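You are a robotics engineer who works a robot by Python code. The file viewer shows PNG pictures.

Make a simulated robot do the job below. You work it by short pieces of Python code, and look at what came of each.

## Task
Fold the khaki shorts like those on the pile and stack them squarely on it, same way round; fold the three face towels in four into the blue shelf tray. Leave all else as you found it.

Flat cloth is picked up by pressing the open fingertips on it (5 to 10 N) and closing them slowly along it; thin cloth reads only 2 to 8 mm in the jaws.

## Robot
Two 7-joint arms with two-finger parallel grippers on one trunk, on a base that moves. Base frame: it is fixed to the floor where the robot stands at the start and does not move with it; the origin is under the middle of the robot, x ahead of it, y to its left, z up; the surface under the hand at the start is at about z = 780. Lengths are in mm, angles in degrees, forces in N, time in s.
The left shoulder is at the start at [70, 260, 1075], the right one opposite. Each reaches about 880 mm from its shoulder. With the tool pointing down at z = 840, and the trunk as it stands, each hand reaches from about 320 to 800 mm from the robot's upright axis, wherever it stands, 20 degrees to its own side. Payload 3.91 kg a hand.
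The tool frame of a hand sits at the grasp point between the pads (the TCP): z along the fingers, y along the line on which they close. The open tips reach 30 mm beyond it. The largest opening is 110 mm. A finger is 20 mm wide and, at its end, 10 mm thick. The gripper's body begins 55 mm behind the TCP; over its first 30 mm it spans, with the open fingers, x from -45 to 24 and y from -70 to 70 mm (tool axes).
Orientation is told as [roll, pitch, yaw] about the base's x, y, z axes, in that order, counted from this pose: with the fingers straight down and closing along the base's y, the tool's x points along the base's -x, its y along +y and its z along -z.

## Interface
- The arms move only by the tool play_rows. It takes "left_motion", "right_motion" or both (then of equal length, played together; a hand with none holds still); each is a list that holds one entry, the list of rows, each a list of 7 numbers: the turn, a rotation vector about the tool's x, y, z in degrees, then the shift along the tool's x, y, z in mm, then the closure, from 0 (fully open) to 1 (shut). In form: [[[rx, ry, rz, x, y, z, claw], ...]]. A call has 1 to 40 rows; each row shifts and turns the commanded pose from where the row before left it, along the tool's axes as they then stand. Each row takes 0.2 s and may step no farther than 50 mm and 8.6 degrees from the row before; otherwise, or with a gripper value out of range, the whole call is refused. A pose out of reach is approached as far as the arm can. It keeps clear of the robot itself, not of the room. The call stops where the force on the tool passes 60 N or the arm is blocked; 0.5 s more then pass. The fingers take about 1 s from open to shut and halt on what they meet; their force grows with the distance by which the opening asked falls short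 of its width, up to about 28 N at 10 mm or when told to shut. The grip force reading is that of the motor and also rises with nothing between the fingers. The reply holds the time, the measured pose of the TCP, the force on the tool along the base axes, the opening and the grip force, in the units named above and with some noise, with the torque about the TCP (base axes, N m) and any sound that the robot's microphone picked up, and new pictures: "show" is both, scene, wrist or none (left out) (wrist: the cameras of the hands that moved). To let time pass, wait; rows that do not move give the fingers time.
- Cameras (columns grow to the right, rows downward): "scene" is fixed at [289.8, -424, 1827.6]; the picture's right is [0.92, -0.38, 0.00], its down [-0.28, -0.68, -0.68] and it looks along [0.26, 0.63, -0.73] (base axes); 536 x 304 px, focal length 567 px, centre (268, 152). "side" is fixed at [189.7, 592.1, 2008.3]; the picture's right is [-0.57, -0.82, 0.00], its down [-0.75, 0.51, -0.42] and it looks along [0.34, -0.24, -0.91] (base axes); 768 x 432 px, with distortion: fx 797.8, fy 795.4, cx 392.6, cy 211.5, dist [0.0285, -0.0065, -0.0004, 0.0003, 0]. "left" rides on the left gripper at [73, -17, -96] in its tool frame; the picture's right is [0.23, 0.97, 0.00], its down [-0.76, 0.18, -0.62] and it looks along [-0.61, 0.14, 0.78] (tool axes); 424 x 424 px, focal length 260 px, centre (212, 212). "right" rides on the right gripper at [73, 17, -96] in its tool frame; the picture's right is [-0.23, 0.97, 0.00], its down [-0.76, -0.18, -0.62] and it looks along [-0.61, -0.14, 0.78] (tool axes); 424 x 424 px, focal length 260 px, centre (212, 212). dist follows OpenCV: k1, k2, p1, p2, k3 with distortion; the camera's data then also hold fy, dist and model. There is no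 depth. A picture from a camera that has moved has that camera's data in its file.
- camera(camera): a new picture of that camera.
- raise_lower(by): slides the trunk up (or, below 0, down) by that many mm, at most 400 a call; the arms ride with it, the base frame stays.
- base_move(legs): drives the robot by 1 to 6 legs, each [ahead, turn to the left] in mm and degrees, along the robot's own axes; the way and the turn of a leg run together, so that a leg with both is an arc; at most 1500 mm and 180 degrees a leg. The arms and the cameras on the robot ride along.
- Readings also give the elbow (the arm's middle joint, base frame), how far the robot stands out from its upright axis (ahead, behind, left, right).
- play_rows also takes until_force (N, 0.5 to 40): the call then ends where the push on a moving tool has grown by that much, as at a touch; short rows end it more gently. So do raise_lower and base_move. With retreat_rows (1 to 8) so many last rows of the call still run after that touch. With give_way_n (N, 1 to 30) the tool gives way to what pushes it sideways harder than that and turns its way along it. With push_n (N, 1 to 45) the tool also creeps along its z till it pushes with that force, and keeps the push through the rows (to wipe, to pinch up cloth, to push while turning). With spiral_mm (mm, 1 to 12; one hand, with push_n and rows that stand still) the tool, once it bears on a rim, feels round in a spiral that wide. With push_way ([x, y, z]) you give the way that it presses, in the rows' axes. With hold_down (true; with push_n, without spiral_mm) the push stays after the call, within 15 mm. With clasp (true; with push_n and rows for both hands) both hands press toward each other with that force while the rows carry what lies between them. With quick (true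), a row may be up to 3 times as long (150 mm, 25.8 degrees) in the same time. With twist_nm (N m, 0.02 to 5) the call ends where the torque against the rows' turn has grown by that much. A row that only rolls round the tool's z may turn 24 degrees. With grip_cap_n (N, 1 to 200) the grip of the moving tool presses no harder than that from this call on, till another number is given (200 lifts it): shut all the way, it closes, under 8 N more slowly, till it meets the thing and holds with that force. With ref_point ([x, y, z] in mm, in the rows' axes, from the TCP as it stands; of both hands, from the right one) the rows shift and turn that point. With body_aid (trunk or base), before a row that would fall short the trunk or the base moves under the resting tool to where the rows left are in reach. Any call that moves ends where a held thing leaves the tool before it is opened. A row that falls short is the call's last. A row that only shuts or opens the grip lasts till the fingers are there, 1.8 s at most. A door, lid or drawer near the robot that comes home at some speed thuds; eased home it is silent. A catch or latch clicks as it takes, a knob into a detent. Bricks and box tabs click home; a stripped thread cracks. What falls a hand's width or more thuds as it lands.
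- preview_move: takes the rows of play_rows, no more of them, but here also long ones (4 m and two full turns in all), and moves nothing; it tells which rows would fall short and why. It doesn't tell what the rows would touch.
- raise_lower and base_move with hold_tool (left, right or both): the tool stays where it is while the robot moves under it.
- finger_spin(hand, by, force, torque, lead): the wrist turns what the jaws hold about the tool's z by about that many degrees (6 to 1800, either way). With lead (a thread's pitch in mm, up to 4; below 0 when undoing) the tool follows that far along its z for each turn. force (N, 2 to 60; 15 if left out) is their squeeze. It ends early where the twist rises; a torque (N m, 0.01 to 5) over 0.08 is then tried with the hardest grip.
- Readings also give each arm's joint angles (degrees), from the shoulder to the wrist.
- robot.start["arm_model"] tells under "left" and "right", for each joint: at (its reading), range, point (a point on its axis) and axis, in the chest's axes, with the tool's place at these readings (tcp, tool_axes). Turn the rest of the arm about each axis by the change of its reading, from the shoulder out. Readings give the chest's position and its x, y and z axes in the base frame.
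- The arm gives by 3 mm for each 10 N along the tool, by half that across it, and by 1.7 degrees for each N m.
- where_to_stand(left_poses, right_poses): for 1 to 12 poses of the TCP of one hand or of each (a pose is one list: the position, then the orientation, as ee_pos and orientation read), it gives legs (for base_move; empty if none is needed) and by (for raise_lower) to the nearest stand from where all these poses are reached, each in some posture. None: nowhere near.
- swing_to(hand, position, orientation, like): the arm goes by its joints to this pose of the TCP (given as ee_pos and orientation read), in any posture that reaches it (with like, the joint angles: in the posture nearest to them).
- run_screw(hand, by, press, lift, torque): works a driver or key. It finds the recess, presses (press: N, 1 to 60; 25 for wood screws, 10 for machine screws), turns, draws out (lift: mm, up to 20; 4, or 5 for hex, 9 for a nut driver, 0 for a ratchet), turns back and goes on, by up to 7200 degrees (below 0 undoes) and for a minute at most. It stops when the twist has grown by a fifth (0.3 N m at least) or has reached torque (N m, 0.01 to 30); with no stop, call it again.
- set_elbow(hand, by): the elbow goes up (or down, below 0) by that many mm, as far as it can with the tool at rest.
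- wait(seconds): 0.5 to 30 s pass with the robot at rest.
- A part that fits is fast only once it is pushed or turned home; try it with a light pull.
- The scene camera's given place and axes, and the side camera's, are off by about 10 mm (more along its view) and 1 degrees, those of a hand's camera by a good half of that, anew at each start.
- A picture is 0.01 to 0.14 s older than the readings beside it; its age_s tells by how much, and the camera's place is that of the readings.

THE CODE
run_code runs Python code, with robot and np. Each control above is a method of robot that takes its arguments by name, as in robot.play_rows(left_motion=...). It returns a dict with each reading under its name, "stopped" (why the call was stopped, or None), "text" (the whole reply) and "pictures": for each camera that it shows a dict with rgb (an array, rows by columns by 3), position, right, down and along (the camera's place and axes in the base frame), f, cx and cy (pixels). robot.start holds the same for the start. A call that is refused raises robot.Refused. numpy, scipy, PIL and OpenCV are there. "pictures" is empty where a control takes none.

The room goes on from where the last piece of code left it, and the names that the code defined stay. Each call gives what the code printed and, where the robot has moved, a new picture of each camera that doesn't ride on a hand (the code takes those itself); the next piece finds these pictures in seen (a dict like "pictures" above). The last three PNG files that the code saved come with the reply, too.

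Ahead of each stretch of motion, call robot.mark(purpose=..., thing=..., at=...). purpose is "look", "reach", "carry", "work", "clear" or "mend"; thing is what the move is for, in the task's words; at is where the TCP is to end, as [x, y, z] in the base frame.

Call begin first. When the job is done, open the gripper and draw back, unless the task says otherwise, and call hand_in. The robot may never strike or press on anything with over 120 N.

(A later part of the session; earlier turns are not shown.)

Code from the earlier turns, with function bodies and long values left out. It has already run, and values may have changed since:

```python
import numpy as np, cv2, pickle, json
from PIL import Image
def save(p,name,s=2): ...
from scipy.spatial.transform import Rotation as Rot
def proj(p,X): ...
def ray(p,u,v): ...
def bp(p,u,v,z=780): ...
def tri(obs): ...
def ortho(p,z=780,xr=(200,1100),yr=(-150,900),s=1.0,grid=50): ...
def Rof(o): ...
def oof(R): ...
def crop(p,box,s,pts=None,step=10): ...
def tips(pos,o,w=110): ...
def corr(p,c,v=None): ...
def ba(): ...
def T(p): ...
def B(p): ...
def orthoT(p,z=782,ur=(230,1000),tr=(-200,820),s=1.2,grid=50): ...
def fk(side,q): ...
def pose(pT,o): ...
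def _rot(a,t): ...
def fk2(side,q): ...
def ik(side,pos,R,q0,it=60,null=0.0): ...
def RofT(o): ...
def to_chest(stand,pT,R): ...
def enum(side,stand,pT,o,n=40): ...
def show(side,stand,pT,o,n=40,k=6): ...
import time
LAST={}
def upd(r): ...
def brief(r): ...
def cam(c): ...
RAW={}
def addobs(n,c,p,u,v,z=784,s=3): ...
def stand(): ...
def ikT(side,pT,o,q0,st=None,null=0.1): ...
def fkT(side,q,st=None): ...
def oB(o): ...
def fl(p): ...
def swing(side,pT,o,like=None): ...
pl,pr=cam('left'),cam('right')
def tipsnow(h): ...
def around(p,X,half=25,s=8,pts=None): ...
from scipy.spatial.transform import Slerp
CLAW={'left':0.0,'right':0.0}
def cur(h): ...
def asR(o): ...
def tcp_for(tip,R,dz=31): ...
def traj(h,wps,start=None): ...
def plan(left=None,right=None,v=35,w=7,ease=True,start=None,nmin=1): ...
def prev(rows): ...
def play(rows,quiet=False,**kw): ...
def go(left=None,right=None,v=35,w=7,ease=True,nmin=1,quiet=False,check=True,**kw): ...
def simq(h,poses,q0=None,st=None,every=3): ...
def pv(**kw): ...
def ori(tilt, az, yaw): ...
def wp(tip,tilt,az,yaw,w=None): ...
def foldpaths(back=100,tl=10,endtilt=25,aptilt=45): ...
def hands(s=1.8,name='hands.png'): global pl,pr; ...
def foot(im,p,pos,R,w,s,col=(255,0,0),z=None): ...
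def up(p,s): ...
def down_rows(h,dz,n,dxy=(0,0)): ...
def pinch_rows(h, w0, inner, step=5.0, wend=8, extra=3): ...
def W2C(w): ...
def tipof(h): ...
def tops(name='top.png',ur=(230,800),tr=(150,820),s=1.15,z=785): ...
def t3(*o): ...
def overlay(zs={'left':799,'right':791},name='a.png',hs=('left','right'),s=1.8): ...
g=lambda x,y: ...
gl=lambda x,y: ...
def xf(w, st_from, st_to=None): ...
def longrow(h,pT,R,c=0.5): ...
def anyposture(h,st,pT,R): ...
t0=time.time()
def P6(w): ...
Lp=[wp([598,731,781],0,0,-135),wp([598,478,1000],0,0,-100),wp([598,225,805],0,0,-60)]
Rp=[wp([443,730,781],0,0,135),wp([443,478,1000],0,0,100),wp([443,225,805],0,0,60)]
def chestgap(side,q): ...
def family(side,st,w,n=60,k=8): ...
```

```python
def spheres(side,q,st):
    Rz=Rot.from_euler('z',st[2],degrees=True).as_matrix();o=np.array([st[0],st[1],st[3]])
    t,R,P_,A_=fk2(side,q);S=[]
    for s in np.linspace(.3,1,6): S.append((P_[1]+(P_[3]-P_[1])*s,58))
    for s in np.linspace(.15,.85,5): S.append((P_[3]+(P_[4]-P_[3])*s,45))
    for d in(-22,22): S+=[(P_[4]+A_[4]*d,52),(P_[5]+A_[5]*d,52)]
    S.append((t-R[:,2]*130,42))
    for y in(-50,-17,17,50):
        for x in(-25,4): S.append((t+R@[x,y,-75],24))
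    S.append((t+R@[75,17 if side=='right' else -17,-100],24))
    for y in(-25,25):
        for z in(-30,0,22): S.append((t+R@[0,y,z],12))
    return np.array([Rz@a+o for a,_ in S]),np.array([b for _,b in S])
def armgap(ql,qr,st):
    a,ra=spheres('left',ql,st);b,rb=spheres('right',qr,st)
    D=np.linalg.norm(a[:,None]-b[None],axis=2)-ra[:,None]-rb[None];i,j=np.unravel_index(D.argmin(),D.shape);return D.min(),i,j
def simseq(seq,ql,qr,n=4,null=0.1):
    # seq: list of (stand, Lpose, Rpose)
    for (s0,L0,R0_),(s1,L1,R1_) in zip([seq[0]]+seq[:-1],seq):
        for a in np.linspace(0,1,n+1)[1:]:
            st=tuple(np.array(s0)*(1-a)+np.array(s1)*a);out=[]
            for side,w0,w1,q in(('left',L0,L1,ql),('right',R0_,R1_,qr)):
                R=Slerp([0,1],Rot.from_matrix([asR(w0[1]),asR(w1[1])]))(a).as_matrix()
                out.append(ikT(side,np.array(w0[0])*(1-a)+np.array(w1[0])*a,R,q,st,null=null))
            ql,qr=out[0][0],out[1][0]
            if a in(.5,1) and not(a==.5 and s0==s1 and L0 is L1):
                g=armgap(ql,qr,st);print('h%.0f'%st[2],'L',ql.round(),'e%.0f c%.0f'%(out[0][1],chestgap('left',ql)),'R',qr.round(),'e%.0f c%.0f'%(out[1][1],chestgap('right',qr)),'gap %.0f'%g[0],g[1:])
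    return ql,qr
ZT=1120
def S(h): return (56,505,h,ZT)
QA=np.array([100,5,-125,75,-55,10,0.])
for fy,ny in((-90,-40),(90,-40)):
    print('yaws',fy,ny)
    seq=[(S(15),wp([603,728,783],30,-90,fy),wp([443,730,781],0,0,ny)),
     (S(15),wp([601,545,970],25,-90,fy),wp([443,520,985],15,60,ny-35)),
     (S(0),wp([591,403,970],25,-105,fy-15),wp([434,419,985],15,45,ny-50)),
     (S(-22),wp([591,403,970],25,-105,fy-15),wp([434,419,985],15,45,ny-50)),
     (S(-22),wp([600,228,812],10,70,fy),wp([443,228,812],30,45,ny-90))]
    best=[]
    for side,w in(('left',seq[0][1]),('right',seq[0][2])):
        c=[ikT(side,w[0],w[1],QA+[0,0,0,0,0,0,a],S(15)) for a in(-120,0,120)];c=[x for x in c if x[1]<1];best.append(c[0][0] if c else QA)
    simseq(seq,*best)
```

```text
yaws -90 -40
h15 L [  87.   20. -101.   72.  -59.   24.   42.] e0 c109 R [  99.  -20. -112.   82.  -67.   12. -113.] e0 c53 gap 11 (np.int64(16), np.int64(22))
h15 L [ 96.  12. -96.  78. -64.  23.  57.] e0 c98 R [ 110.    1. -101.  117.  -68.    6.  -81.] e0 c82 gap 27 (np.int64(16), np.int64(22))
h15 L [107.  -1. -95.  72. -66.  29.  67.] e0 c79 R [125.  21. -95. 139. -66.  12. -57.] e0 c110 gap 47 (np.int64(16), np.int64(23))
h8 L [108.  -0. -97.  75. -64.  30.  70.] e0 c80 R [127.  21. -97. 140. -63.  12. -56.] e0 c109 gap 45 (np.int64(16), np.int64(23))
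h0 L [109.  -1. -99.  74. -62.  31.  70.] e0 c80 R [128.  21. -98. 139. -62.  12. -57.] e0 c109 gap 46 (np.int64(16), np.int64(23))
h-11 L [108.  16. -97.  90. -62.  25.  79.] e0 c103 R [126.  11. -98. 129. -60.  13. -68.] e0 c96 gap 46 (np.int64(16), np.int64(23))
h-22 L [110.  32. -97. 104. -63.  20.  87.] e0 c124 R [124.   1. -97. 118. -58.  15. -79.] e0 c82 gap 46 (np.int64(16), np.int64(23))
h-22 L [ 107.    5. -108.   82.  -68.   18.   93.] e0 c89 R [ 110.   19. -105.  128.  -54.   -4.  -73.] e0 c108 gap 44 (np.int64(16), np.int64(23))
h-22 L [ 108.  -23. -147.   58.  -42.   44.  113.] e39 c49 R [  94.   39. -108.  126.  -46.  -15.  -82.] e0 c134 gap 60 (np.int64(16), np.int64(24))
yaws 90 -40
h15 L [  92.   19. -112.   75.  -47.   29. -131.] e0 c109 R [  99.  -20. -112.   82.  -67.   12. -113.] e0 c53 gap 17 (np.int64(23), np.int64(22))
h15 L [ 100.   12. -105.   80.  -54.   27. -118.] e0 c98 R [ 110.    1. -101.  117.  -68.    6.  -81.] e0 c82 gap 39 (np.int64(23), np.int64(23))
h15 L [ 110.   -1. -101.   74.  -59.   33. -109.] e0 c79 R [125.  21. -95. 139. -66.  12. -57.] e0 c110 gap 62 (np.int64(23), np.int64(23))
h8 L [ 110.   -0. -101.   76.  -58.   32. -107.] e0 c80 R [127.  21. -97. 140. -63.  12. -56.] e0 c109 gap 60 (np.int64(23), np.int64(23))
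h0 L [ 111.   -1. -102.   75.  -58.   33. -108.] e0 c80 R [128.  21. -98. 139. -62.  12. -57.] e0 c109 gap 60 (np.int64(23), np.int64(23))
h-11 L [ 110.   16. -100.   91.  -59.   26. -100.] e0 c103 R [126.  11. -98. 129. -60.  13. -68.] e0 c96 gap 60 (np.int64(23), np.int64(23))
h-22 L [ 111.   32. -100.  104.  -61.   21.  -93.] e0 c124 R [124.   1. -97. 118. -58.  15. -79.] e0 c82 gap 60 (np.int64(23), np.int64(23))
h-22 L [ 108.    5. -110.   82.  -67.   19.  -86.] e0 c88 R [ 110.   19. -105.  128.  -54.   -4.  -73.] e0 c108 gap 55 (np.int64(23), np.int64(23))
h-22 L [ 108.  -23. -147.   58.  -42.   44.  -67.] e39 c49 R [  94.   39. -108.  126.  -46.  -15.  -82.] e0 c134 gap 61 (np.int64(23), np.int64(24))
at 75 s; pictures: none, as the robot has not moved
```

```python
robot.mark(purpose='reach',thing='khaki shorts, waistband corners',at=fl(B([443,730,812])))
r=brief(robot.base_move(legs=[[55,10.5]]))
st=stand();dz=st[3]-ZT
Fh=wp([603,728,835+dz],30,-90,90);Nh=wp([443,730,835+dz],0,0,-40)
ql,e,_=ikT('left',Fh[0],Fh[1],[95,15,-118,75,-45,29,-125]);print(ql,e,chestgap('left',ql))
qr,e,_=ikT('right',Nh[0],Nh[1],[99,-14,-108,82,-70,8,-113]);print(qr,e,chestgap('right',qr),armgap(ql,qr,st))
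r=swing('left',Fh[0],Fh[1],ql)
```

```text
t=76.7 stop=None
 left: T[405.2 818.5 893.8] o[ 19.9   0.1 -79.2] F[-0.6  0.2  0. ] w=48.8 g=0.0 q=[ -3.  -2.  -6. 117. -18. -95. -75.] el=[ 55. 761. 971.]
 right: T[399.1 356.3 890.8] o[-9.8 -1.8 90.7] F[ 0.2 -0.3  0.3] w=48.6 g=0.1 q=[  24.   45.  -97.  137.   76. -100.  -53.] el=[ 397.   89. 1083.]
 base T[ 55.5 503.2] h=19.3 chest z=1350.3
[  98.6   12.9 -115.4   72.   -46.2   36.3 -128.7] 0.0027399506905100767 99.93076155770748
[ 103.6  -13.5 -105.9   88.4  -71.2   13.7 -108.4] 0.0143020581646402 61.728189184310985 (np.float64(17.07987479263275), np.int64(23), np.int64(22))
t=80.6 stop=None
 left: T[ 603.3  744.  1091.6] o[-0.1 30.1 90. ] F[-0.1  0.2 -0.1] w=48.8 g=0.1 q=[  98.   13. -114.   73.  -47.   35. -129.] el=[ 370.  953. 1392.]
 right: T[399.8 357.  890.5] o[-9.8 -1.8 90.7] F[0.4 0.  0.1] w=48.6 g=0.1 q=[ 24.  45. -97. 136.  77. -99. -53.] el=[ 396.   90. 1084.]
 base T[ 55.5 503.2] h=19.3 chest z=1351.5
at 81 s; pictures: scene, side
```

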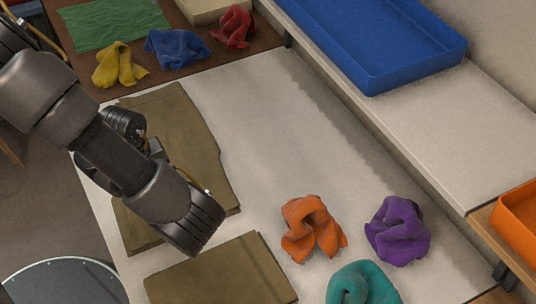

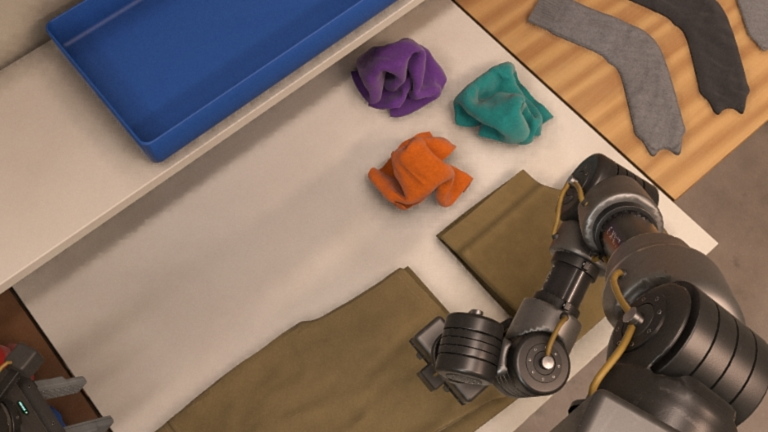

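```python
Nh=wp([436,712,842+dz],0,0,-40)
qr,e,_=ikT('right',Nh[0],Nh[1],qr);print(qr,e,chestgap('right',qr),armgap(ql,qr,st))
r=swing('right',Nh[0],Nh[1],qr)
if r and not r['stopped']:
    r=brief(robot.raise_lower(by=float(ZT-LAST['chest position'][2])))
hands()
```

```text
[ 105.4  -11.4 -106.3   94.5  -69.5   13.6 -104.5] 0.00902361133029371 64.69237305829743 (np.float64(32.72576389439078), np.int64(23), np.int64(22))
t=84.2 stop=None
 left: T[ 603.2  743.9 1091.8] o[-0.1 30.  90. ] F[ 0.   0.4 -0.4] w=48.8 g=0.0 q=[  98.   13. -114.   73.  -47.   35. -129.] el=[ 370.  953. 1391.]
 right: T[ 436.2  711.5 1103.1] o[ -0.    0.1 -40.2] F[ 0.   0.2 -0.1] w=48.6 g=0.0 q=[ 105.  -11. -106.   95.  -70.   13. -104.] el=[ 510.  495. 1439.]
 base T[ 55.5 503.2] h=19.3 chest z=1350.7
t=87.7 stop=None
 left: T[602.7 743.5 861.8] o[-0.1 30.  90. ] F[-0.4  0.6 -0.3] w=48.8 g=0.0 q=[  99.   13. -115.   73.  -46.   36. -128.] el=[ 370.  952. 1164.]
 right: T[436.  711.9 872.7] o[  0.1   0.1 -40.2] F[-0.2 -0.2  0.3] w=48.6 g=0.1 q=[ 106.  -11. -106.   95.  -70.   13. -104.] el=[ 510.  495. 1209.]
 base T[ 55.5 503.2] h=19.3 chest z=1119.0
at 88 s; pictures: scene, side, hands.png
```

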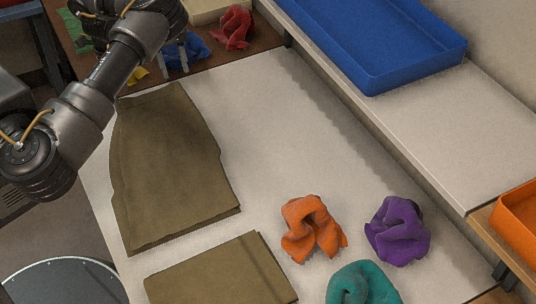

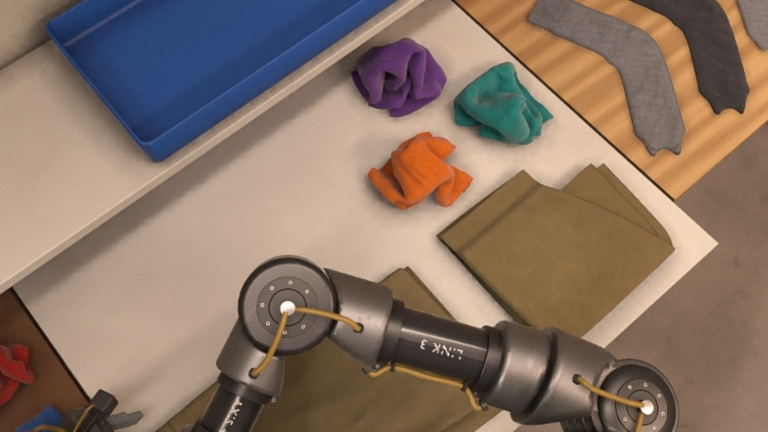

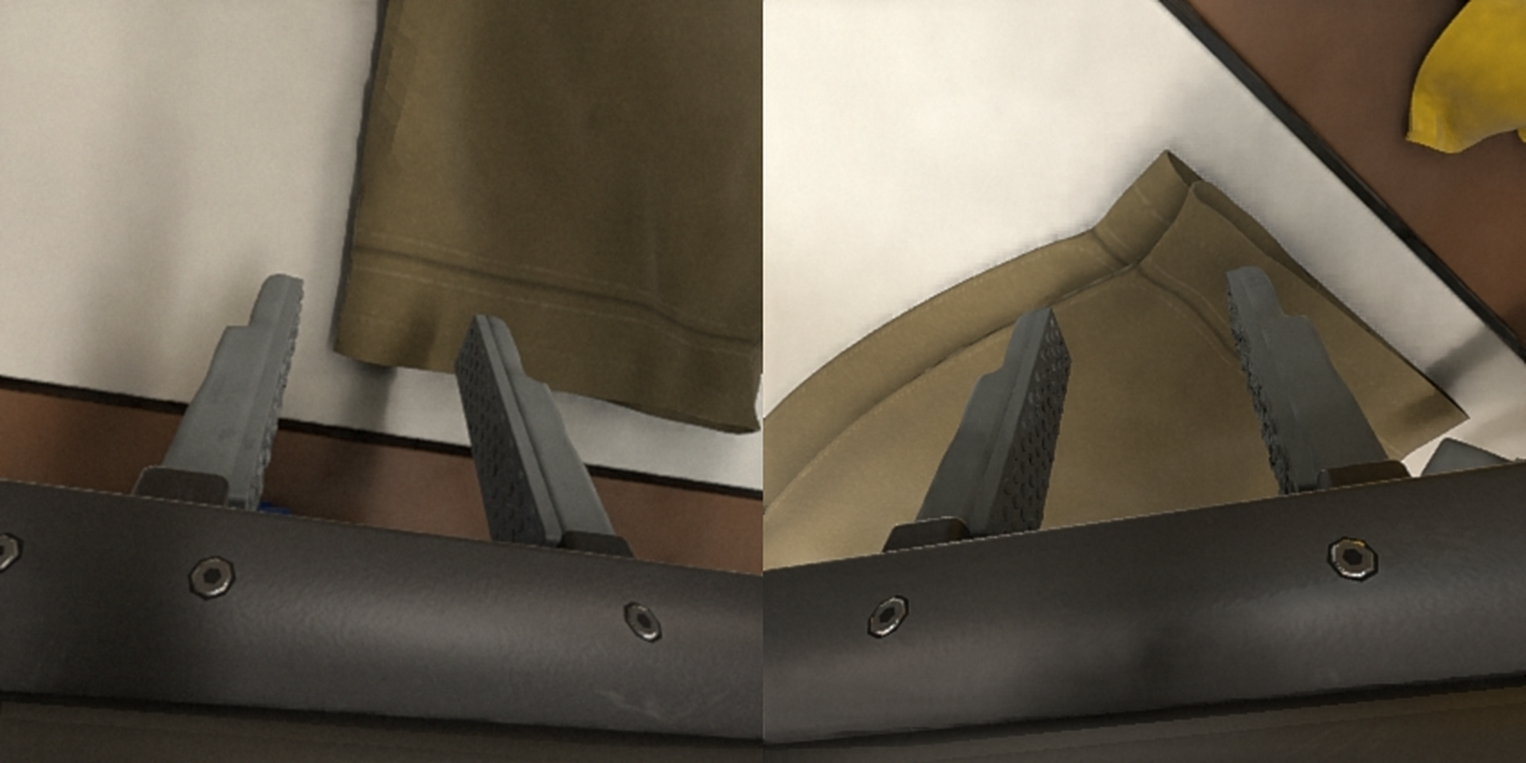

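```python
Fg=wp([603,722,786],30,-90,90,37);Ng=wp([440,734,781],0,0,-50,80)
ims=[]
for h,w,z in(('left',Fg,786),('right',Ng,780)):
    p=corr(RAW[h],h);im=up(p,1.8);foot(im,p,w[0],w[1],w[2],1.8,z=z);ims.append(im)
Image.fromarray(np.hstack(ims)).save('a.png')
def lifted(w,dz,**k): return (np.array(w[0])+[0,0,dz],w[1],w[2])
print(pv(left=[lifted(Fg,30),Fg],right=[lifted(Ng,35),Ng]))
L3=[wp([597,690,835],30,-90,90),wp([595,625,900],28,-90,90),wp([595,560,960],25,-90,90)]
R3=[wp([441,695,835],3,60,-55),wp([442,620,905],8,60,-65),wp([443,540,975],15,60,-80)]
print(pv(left=[lifted(Fg,30),Fg]+L3,right=[lifted(Ng,35),Ng]+R3))
```

```text
every row is in reach
every row is in reach
at 88 s; pictures: scene, side, a.png
```

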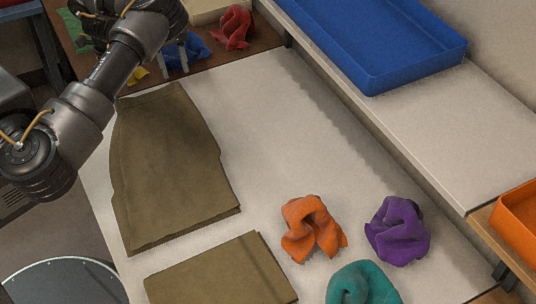

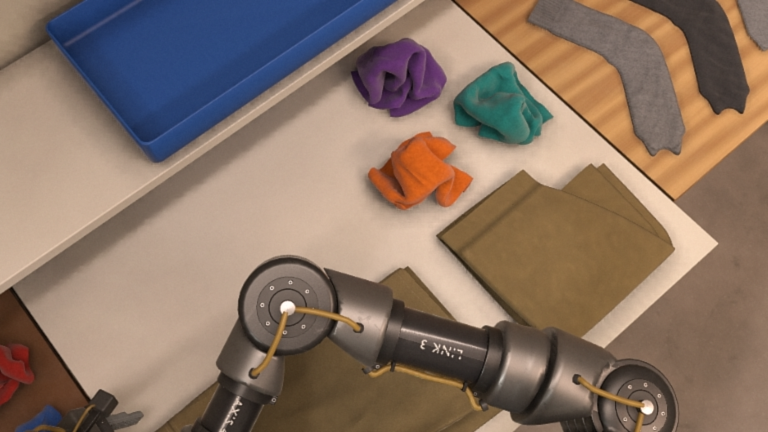

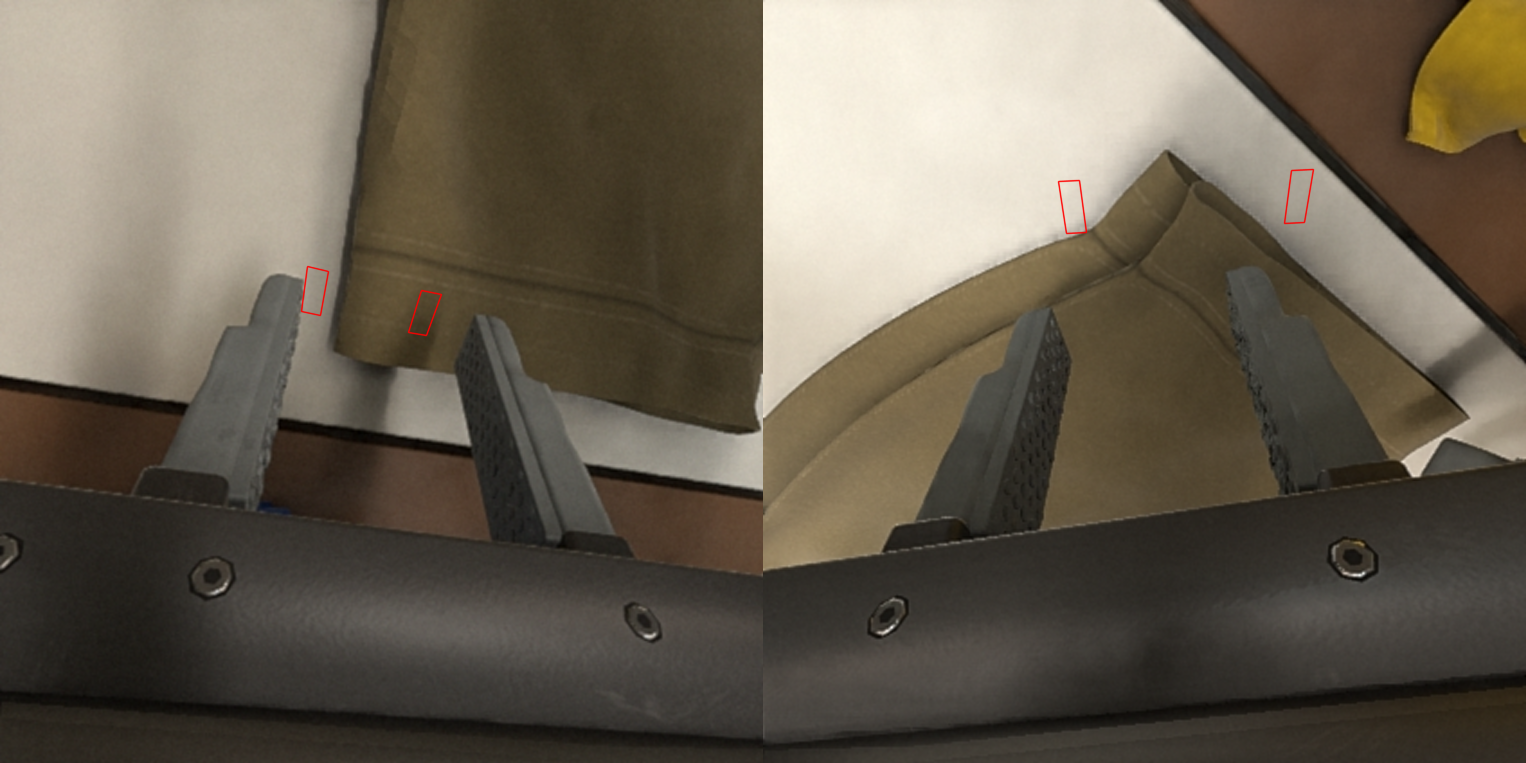

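```python
Fg=wp([603,724,790],30,-90,90,37);Ng=wp([438.5,732.5,784],0,0,-50,83)
r=go(left=[lifted(Fg,28),Fg],right=[lifted(Ng,32),Ng],v=18)
def press_close(h,w0,inner=0,f=5,step=6,settle=4,wend=12,extra=3,dirT=(0,0,-1)):
    pw=cur(h)[1].T@np.array(dirT,float)
    return play({h:[[0,0,0,0,0,0,CLAW[h]]]*settle+pinch_rows(h,w0,inner,step,wend,extra)},push_n=f,push_way=fl(pw*100))
r=press_close('right',83,0,f=5,step=8)
hands()
```

```text
t=89.2 stop=None
 left: T[603.6 739.7 816.8] o[-0.1 30.1 90. ] F[-0.2  0.1  0.3] w=36.8 g=0.1 q=[  94.   12. -117.   70.  -43.   34. -130.] el=[ 376.  945. 1134.]
 right: T[438.7 732.7 815. ] o[ -0.2   0.1 -49.6] F[ 0.  -0.1  0.2] w=83.2 g=0.0 q=[  99.  -15. -110.   87.  -68.   10.  -99.] el=[ 502.  519. 1162.]
 base T[ 55.5 503.2] h=19.3 chest z=1119.0
 EXTRA: left joints allow a turn about the tool's z of: [60.0, -320.0] | right joints allow a turn about the tool's z of: [270.0, -80.0]
t=104.4 stop=None
 left: T[602.9 739.6 816.6] o[-0.1 30.1 90. ] F[-0.4  0.3  0.3] w=36.9 g=0.1 q=[  94.   12. -117.   70.  -43.   34. -130.] el=[ 376.  945. 1134.]
 right: T[438.3 732.6 809.9] o[ -0.   -0.1 -49.7] F[ 0.1 -0.6  6.3] w=4.5 g=4.9 q=[  98.  -15. -110.   87.  -68.    9.  -99.] el=[ 502.  520. 1158.]
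 base T[ 55.5 503.2] h=19.3 chest z=1118.9
 EXTRA: right joints allow a turn about the tool's z of: [270.0, -80.0]
at 104 s; pictures: scene, side, hands.png
```

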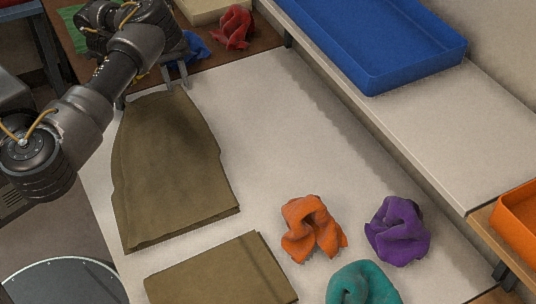

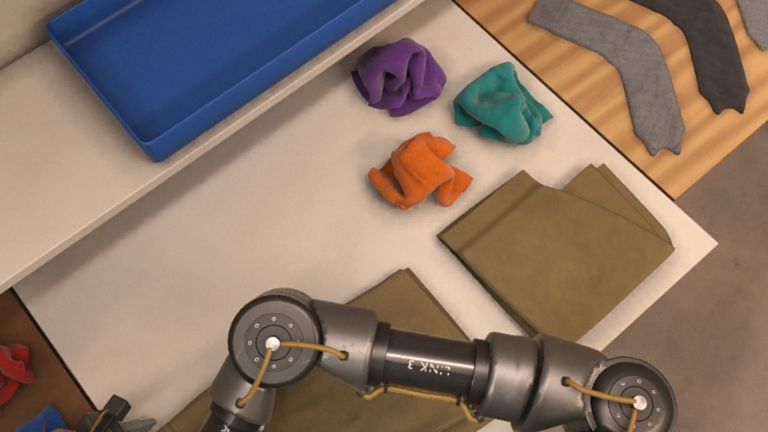

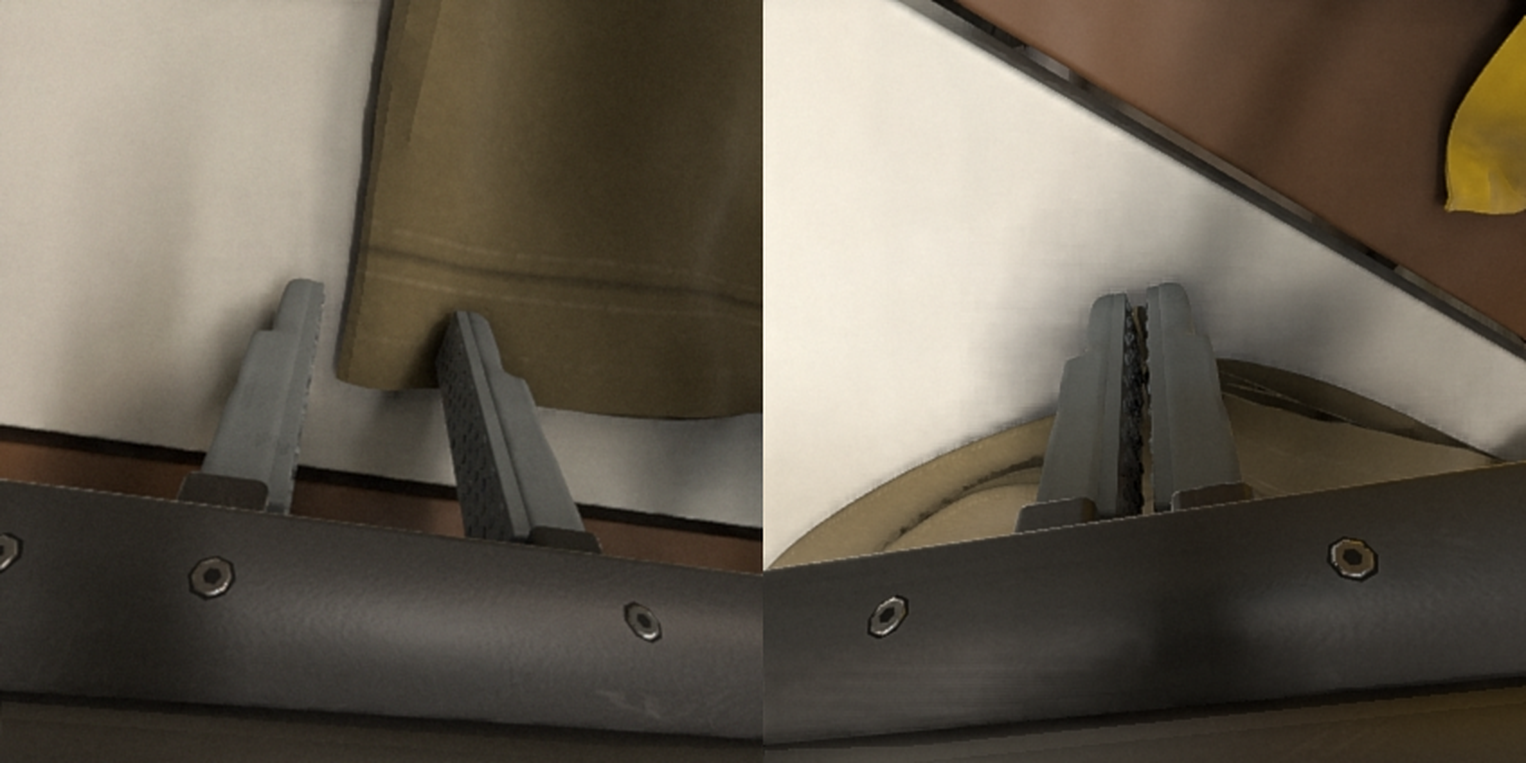

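```python
r=press_close('left',37,+1,f=5,step=5,settle=3,wend=10)
hands()
Image.fromarray(np.hstack([crop(pl,(140,120,300,280),4.5,step=20),crop(pr,(140,120,300,280),4.5,step=20)])).save('b.png')
```

```text
t=107.2 stop=None
 left: T[589.3 739.4 814. ] o[-0.1 30.4 90. ] F[0.2 0.3 5.8] w=7.7 g=22.0 q=[  94.   14. -116.   75.  -43.   31. -129.] el=[ 370.  957. 1132.]
 right: T[438.2 732.6 810. ] o[  0.1  -0.1 -49.7] F[ 1.  -0.2  5.6] w=4.5 g=4.2 q=[  98.  -15. -110.   86.  -68.    9.  -99.] el=[ 502.  520. 1158.]
 base T[ 55.5 503.2] h=19.3 chest z=1119.0
 EXTRA: left joints allow a turn about the tool's z of: [60.0, -320.0]
at 107 s; pictures: scene, side, hands.png, b.png
```

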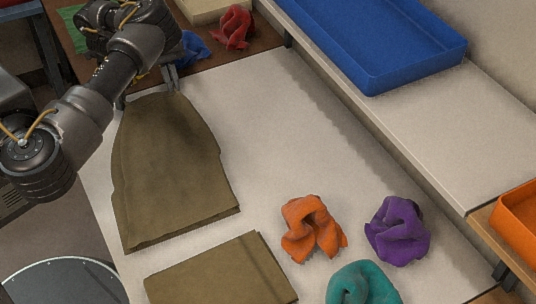

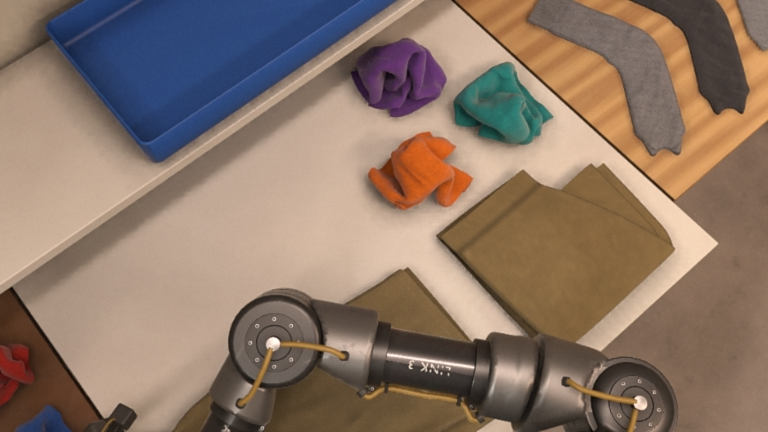

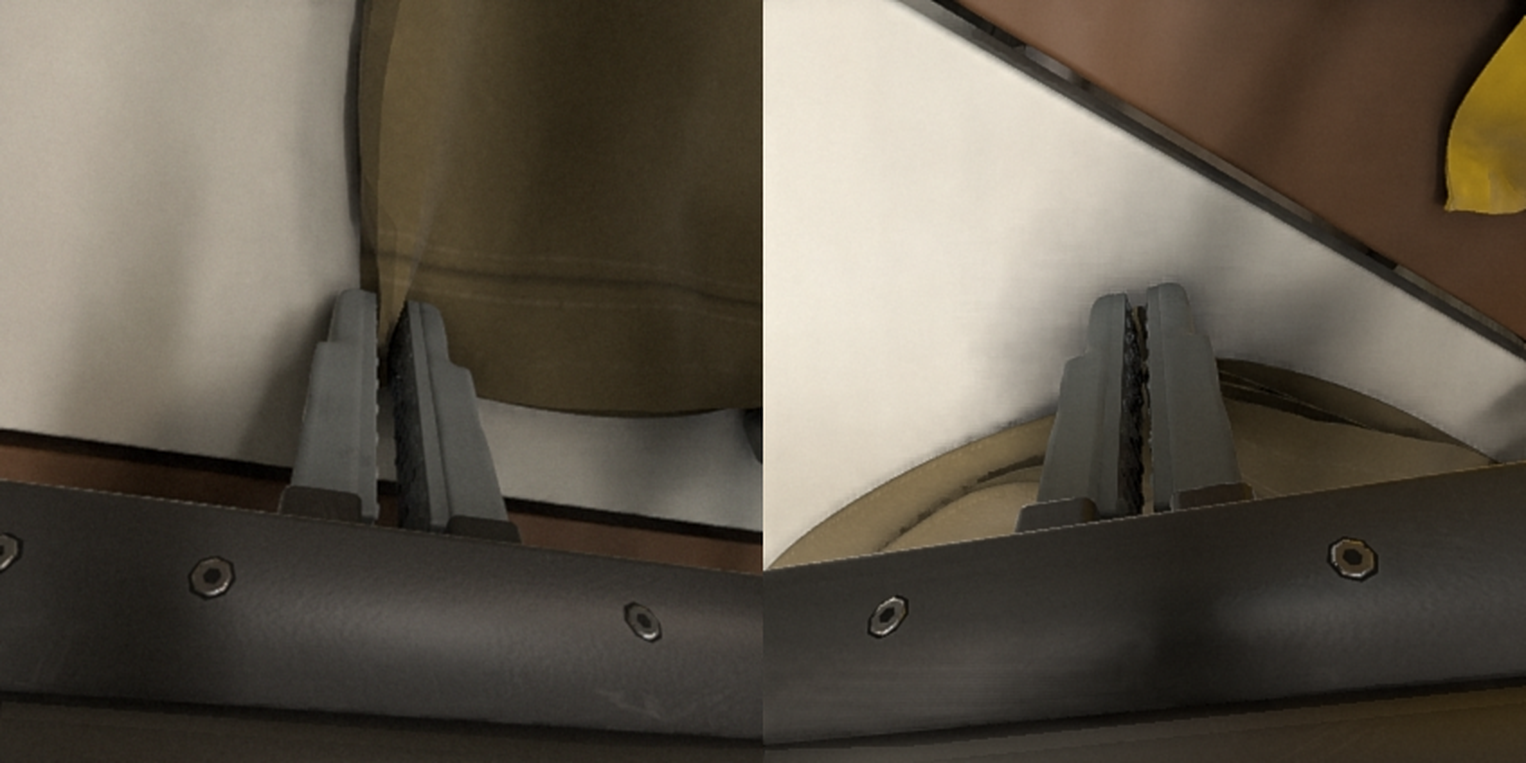

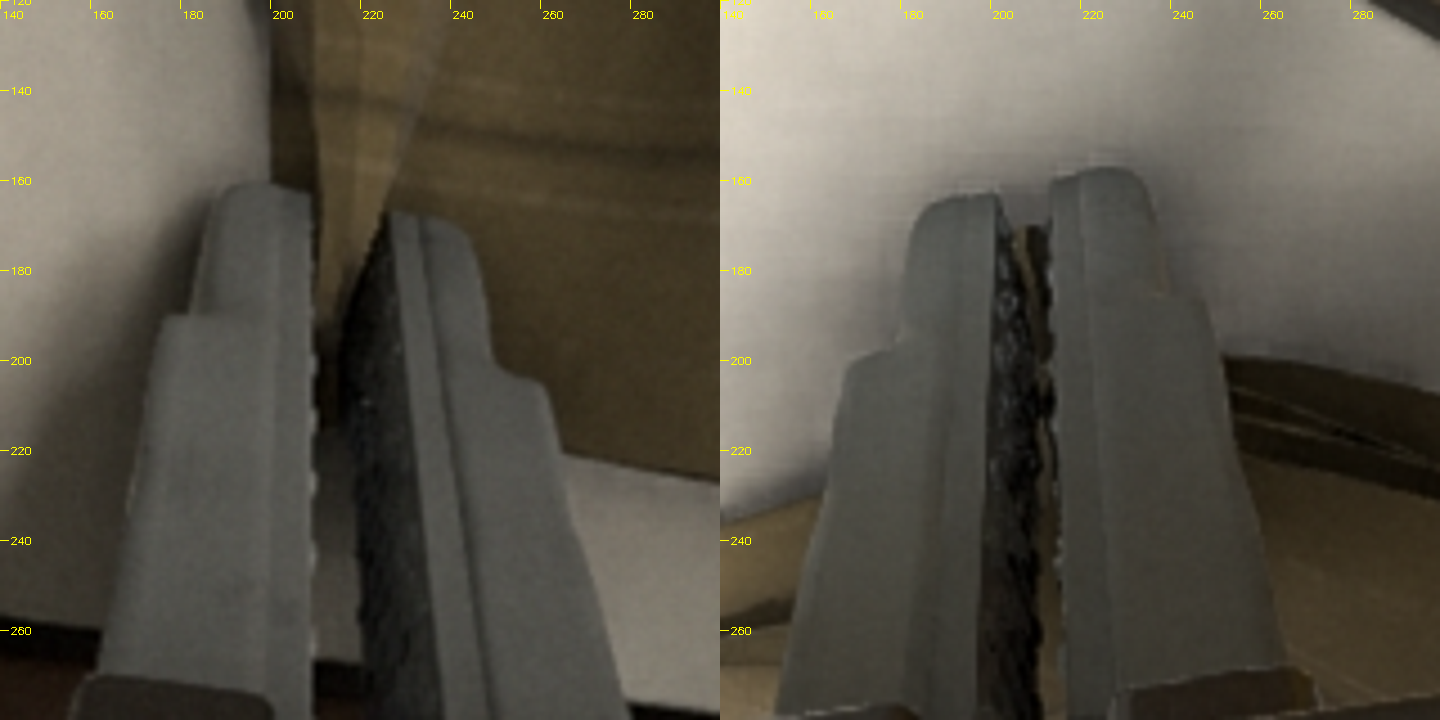

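```python
robot.mark(purpose='work',thing='khaki shorts, fold the waistband over the legs',at=fl(B([443,225,835])))
r=go(left=[wp([589,712,805],30,-90,90),wp([589,685,838],30,-90,90)],right=[wp([439,720,803],1,60,-52),wp([440,693,838],3,60,-56)],v=18)
hands()
```

```text
t=109.1 stop=None
 left: T[588.7 700.7 861.7] o[ 0.3 29.6 90.1] F[-0.7  0.4 -0.5] w=7.5 g=20.9 q=[  98.   12. -112.   78.  -46.   30. -122.] el=[ 376.  942. 1163.]
 right: T[439.9 691.8 866.9] o[  2.4   1.1 -56. ] F[ 0.5  0.2 -0.4] w=4.4 g=4.6 q=[ 106.   -8. -107.  102.  -67.    9.  -85.] el=[ 521.  476. 1212.]
 base T[ 55.5 503.2] h=19.3 chest z=1119.3
 EXTRA: left joints allow a turn about the tool's z of: [70.0, -310.0] | right joints allow a turn about the tool's z of: [260.0, -90.0]
at 109 s; pictures: scene, side, hands.png
```

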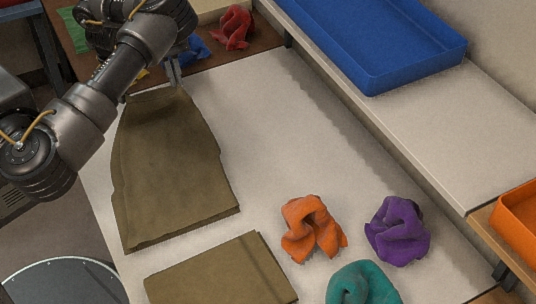

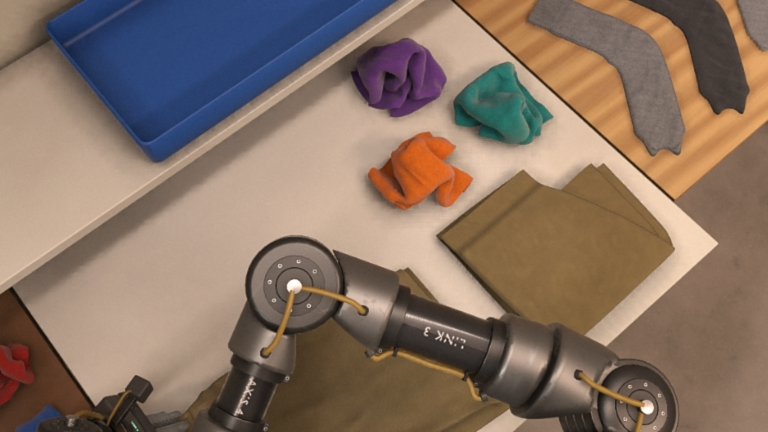

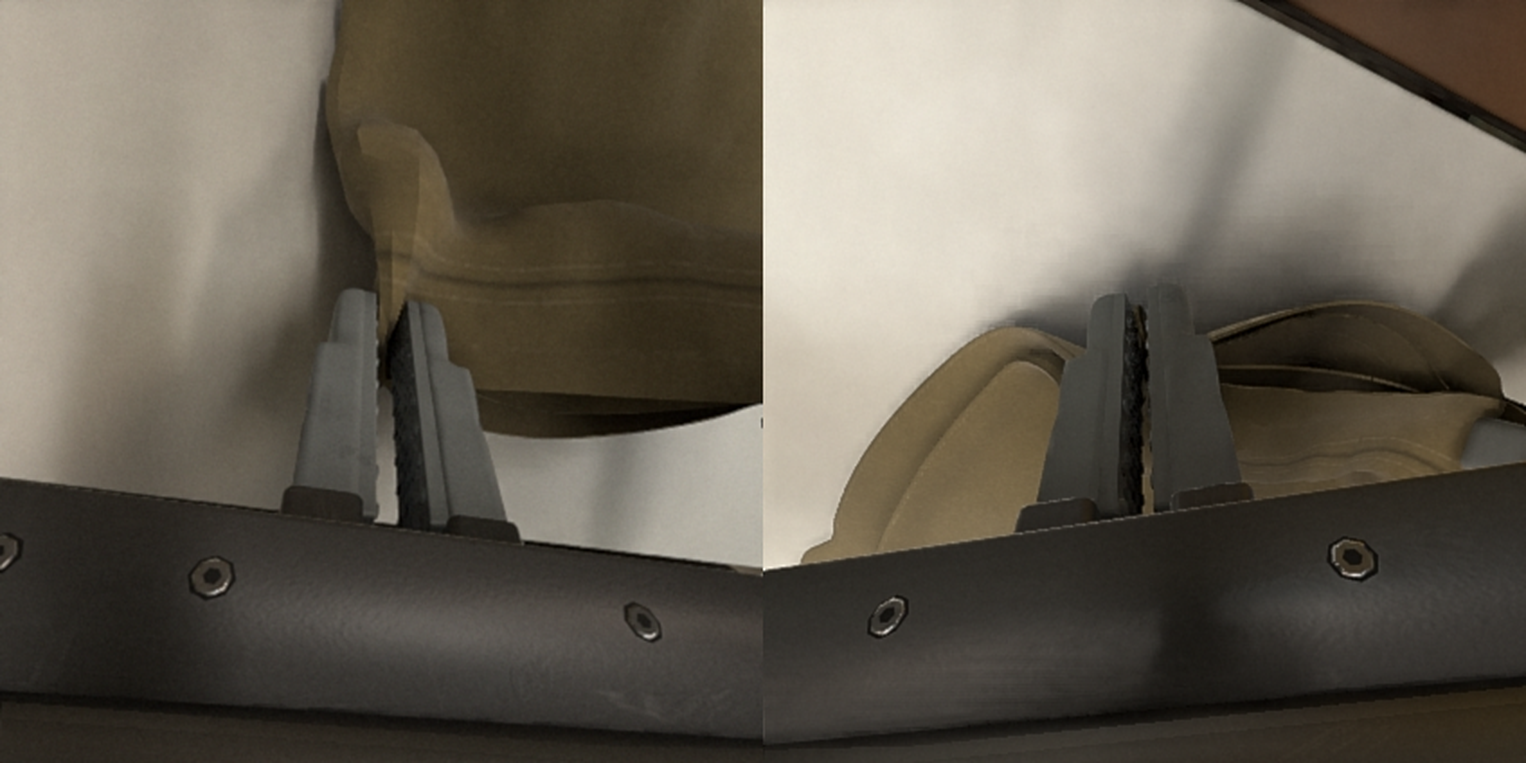

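```python
r=go(left=[wp([590,625,898],28,-90,90),wp([590,562,955],25,-90,90)],right=[wp([440,618,908],8,60,-65),wp([440,540,975],15,60,-80)],v=30)
hands(name='h1.png')
if LAST['right_width']>3 and LAST['left_width']>3:
    r=brief(robot.base_move(legs=[[0,-16]]))
    print(tipof('left'),tipof('right'))
hands()
```

```text
t=111.6 stop=None
 left: T[589.3 574.1 983.4] o[ 0.1 25.1 89.9] F[-2.5 -0.6 -0.2] w=7.7 g=21.4 q=[ 110.   -3. -105.   75.  -54.   35. -109.] el=[ 390.  841. 1243.]
 right: T[ 435.6  532.2 1004.1] o[  9.8  11.6 -79.2] F[ 2.7  1.  -1. ] w=4.2 g=3.8 q=[123.  21. -93. 142. -68.  10. -45.] el=[ 533.  283. 1316.]
 base T[ 55.5 503.2] h=19.3 chest z=1119.3
 EXTRA: left joints allow a turn about the tool's z of: [100.0, -290.0] | right joints allow a turn about the tool's z of: [220.0, -120.0]
t=113.5 stop=None
 left: T[588.4 426.6 983.1] o[ 0.1 25.2 74. ] F[-2.   0.2  0.1] w=7.5 g=20.9 q=[ 110.   -3. -105.   75.  -54.   35. -109.] el=[ 469.  737. 1243.]
 right: T[ 428.7  428.1 1003.9] o[  9.7  11.5 -95.1] F[ 1.8  0.2 -0.7] w=4.2 g=3.2 q=[123.  21. -93. 142. -68.  10. -45.] el=[ 454.  161. 1316.]
 base T[ 57.7 504.6] h=3.4 chest z=1119.3
[584.7 413.9 955.1] [434.4 433.7 974. ]
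at 114 s; pictures: scene, side, h1.png, hands.png
```

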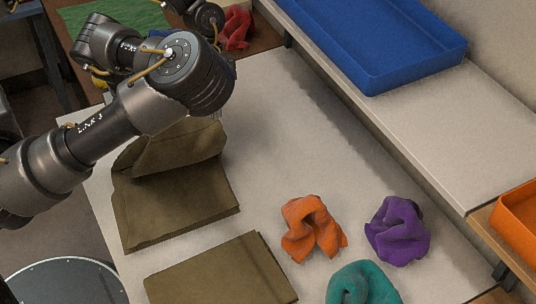

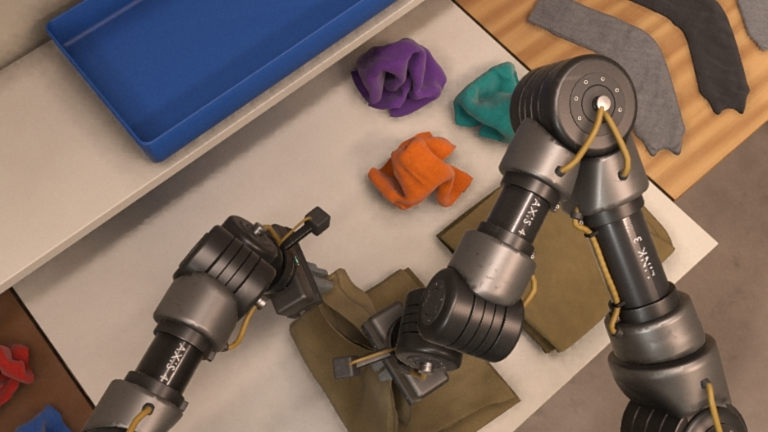

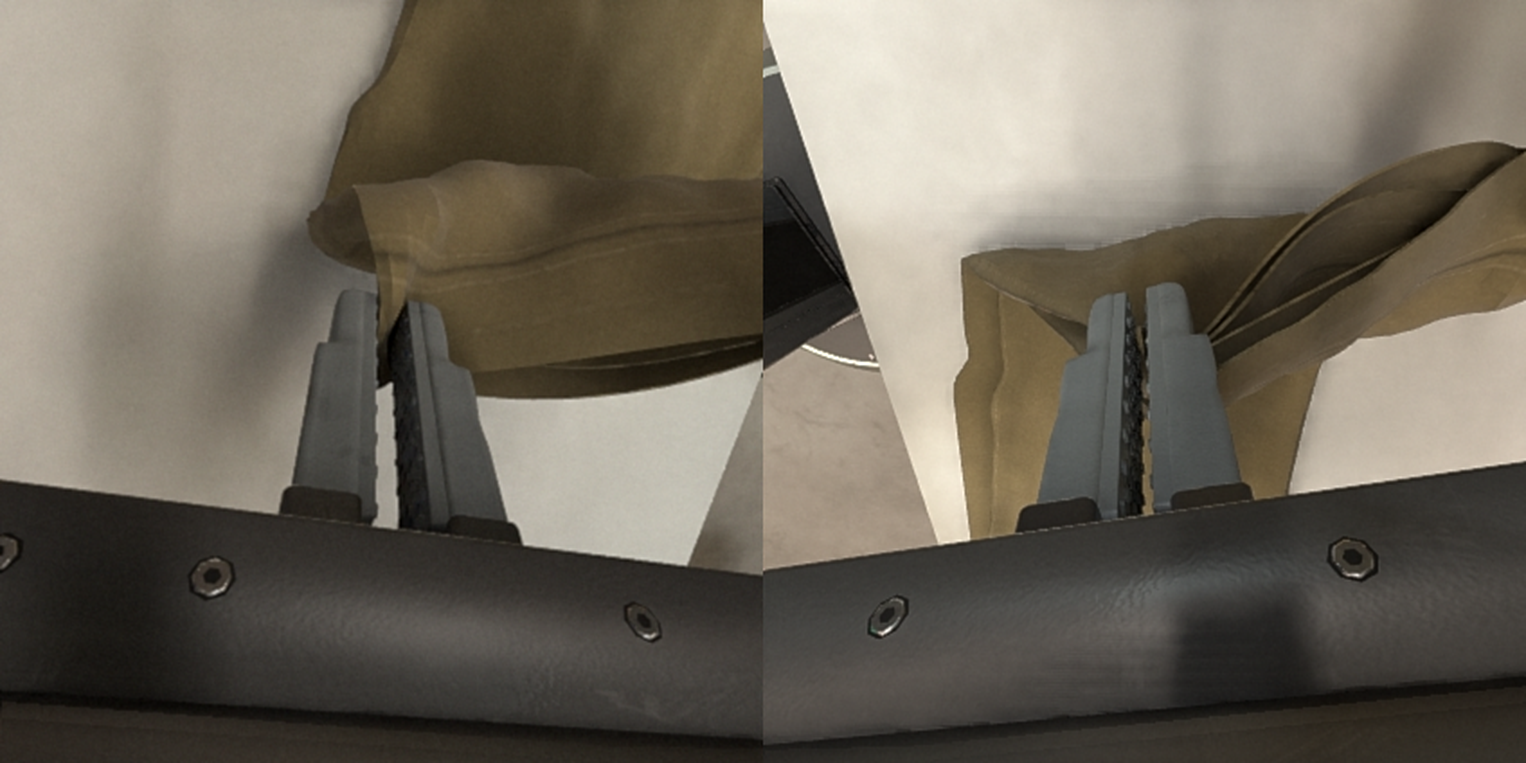

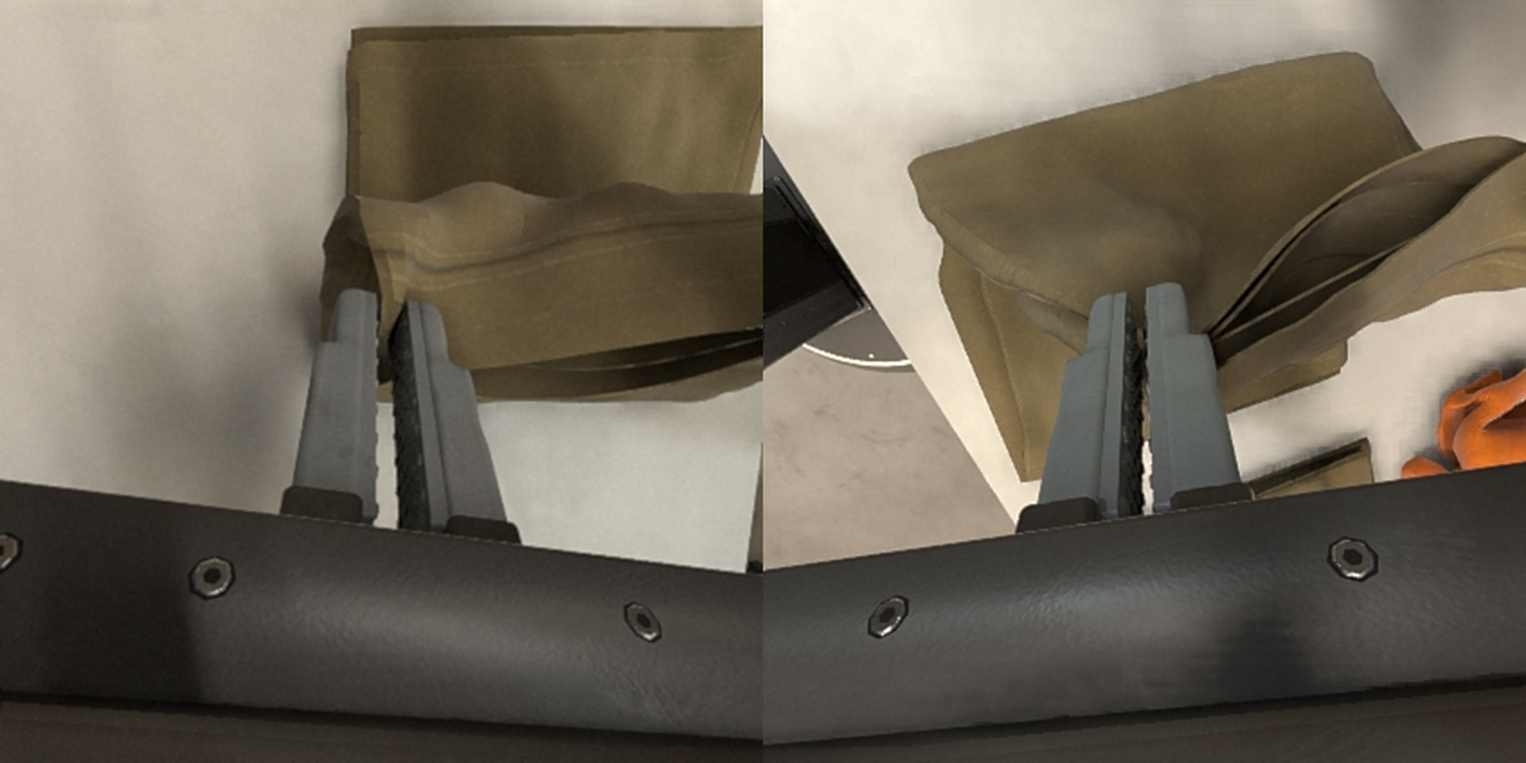

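```python
print('fold edge',T(bp(pr,*g(909,165),790)),T(bp(pr,*g(1362,55),790)),'hem',T(bp(pl,*gl(352,28),783)))
r=brief(robot.base_move(legs=[[0,-26]],hold_tool='both'))
print(tipof('left'),tipof('right'))
L4=[wp([590,350,905],15,-100,82),wp([592,295,852],0,0,88),wp([592,262,822],12,80,90)]
R4=[wp([437,355,905],22,50,-105),wp([437,290,850],30,50,-120),wp([437,255,820],35,50,-128)]
print(pv(left=L4,right=R4))
hands();tops()
```

```text
fold edge [338.2 510.2 790. ] [617.2 476.7 790. ] hem [571.1 263.7 783. ]
t=118.9 stop=None
 left: T[587.8 427.2 983.3] o[-0.1 25.3 74. ] F[-1.4  0.2 -0.3] w=7.5 g=21.0 q=[ 111.   35. -102.  108.  -59.   19.  -92.] el=[ 580.  775. 1232.]
 right: T[ 428.8  428.2 1003.9] o[  9.7  11.6 -95.3] F[ 1.2  0.1 -0.6] w=4.0 g=3.4 q=[119.  -1. -91. 116. -65.  12. -73.] el=[ 341.  148. 1301.]
 base T[ 53.6 505. ] h=-22.9 chest z=1119.0
[584.2 414.5 955.3] [434.6 433.9 974. ]
left hand would fall short: row 10 (row 10: joint 2 at its end (1 is at the shoulder); short by 7.0 mm and 2.0 degrees; no clear posture reaches the last pose from here; it does with the base 450.0 mm ahead and 0.0 to the left and the trunk moved by 300.0; it does with the tool turned by [-15.0, -1.0, -1.0] degrees about the base axes)
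at 119 s; pictures: scene, side, hands.png, top.png
```

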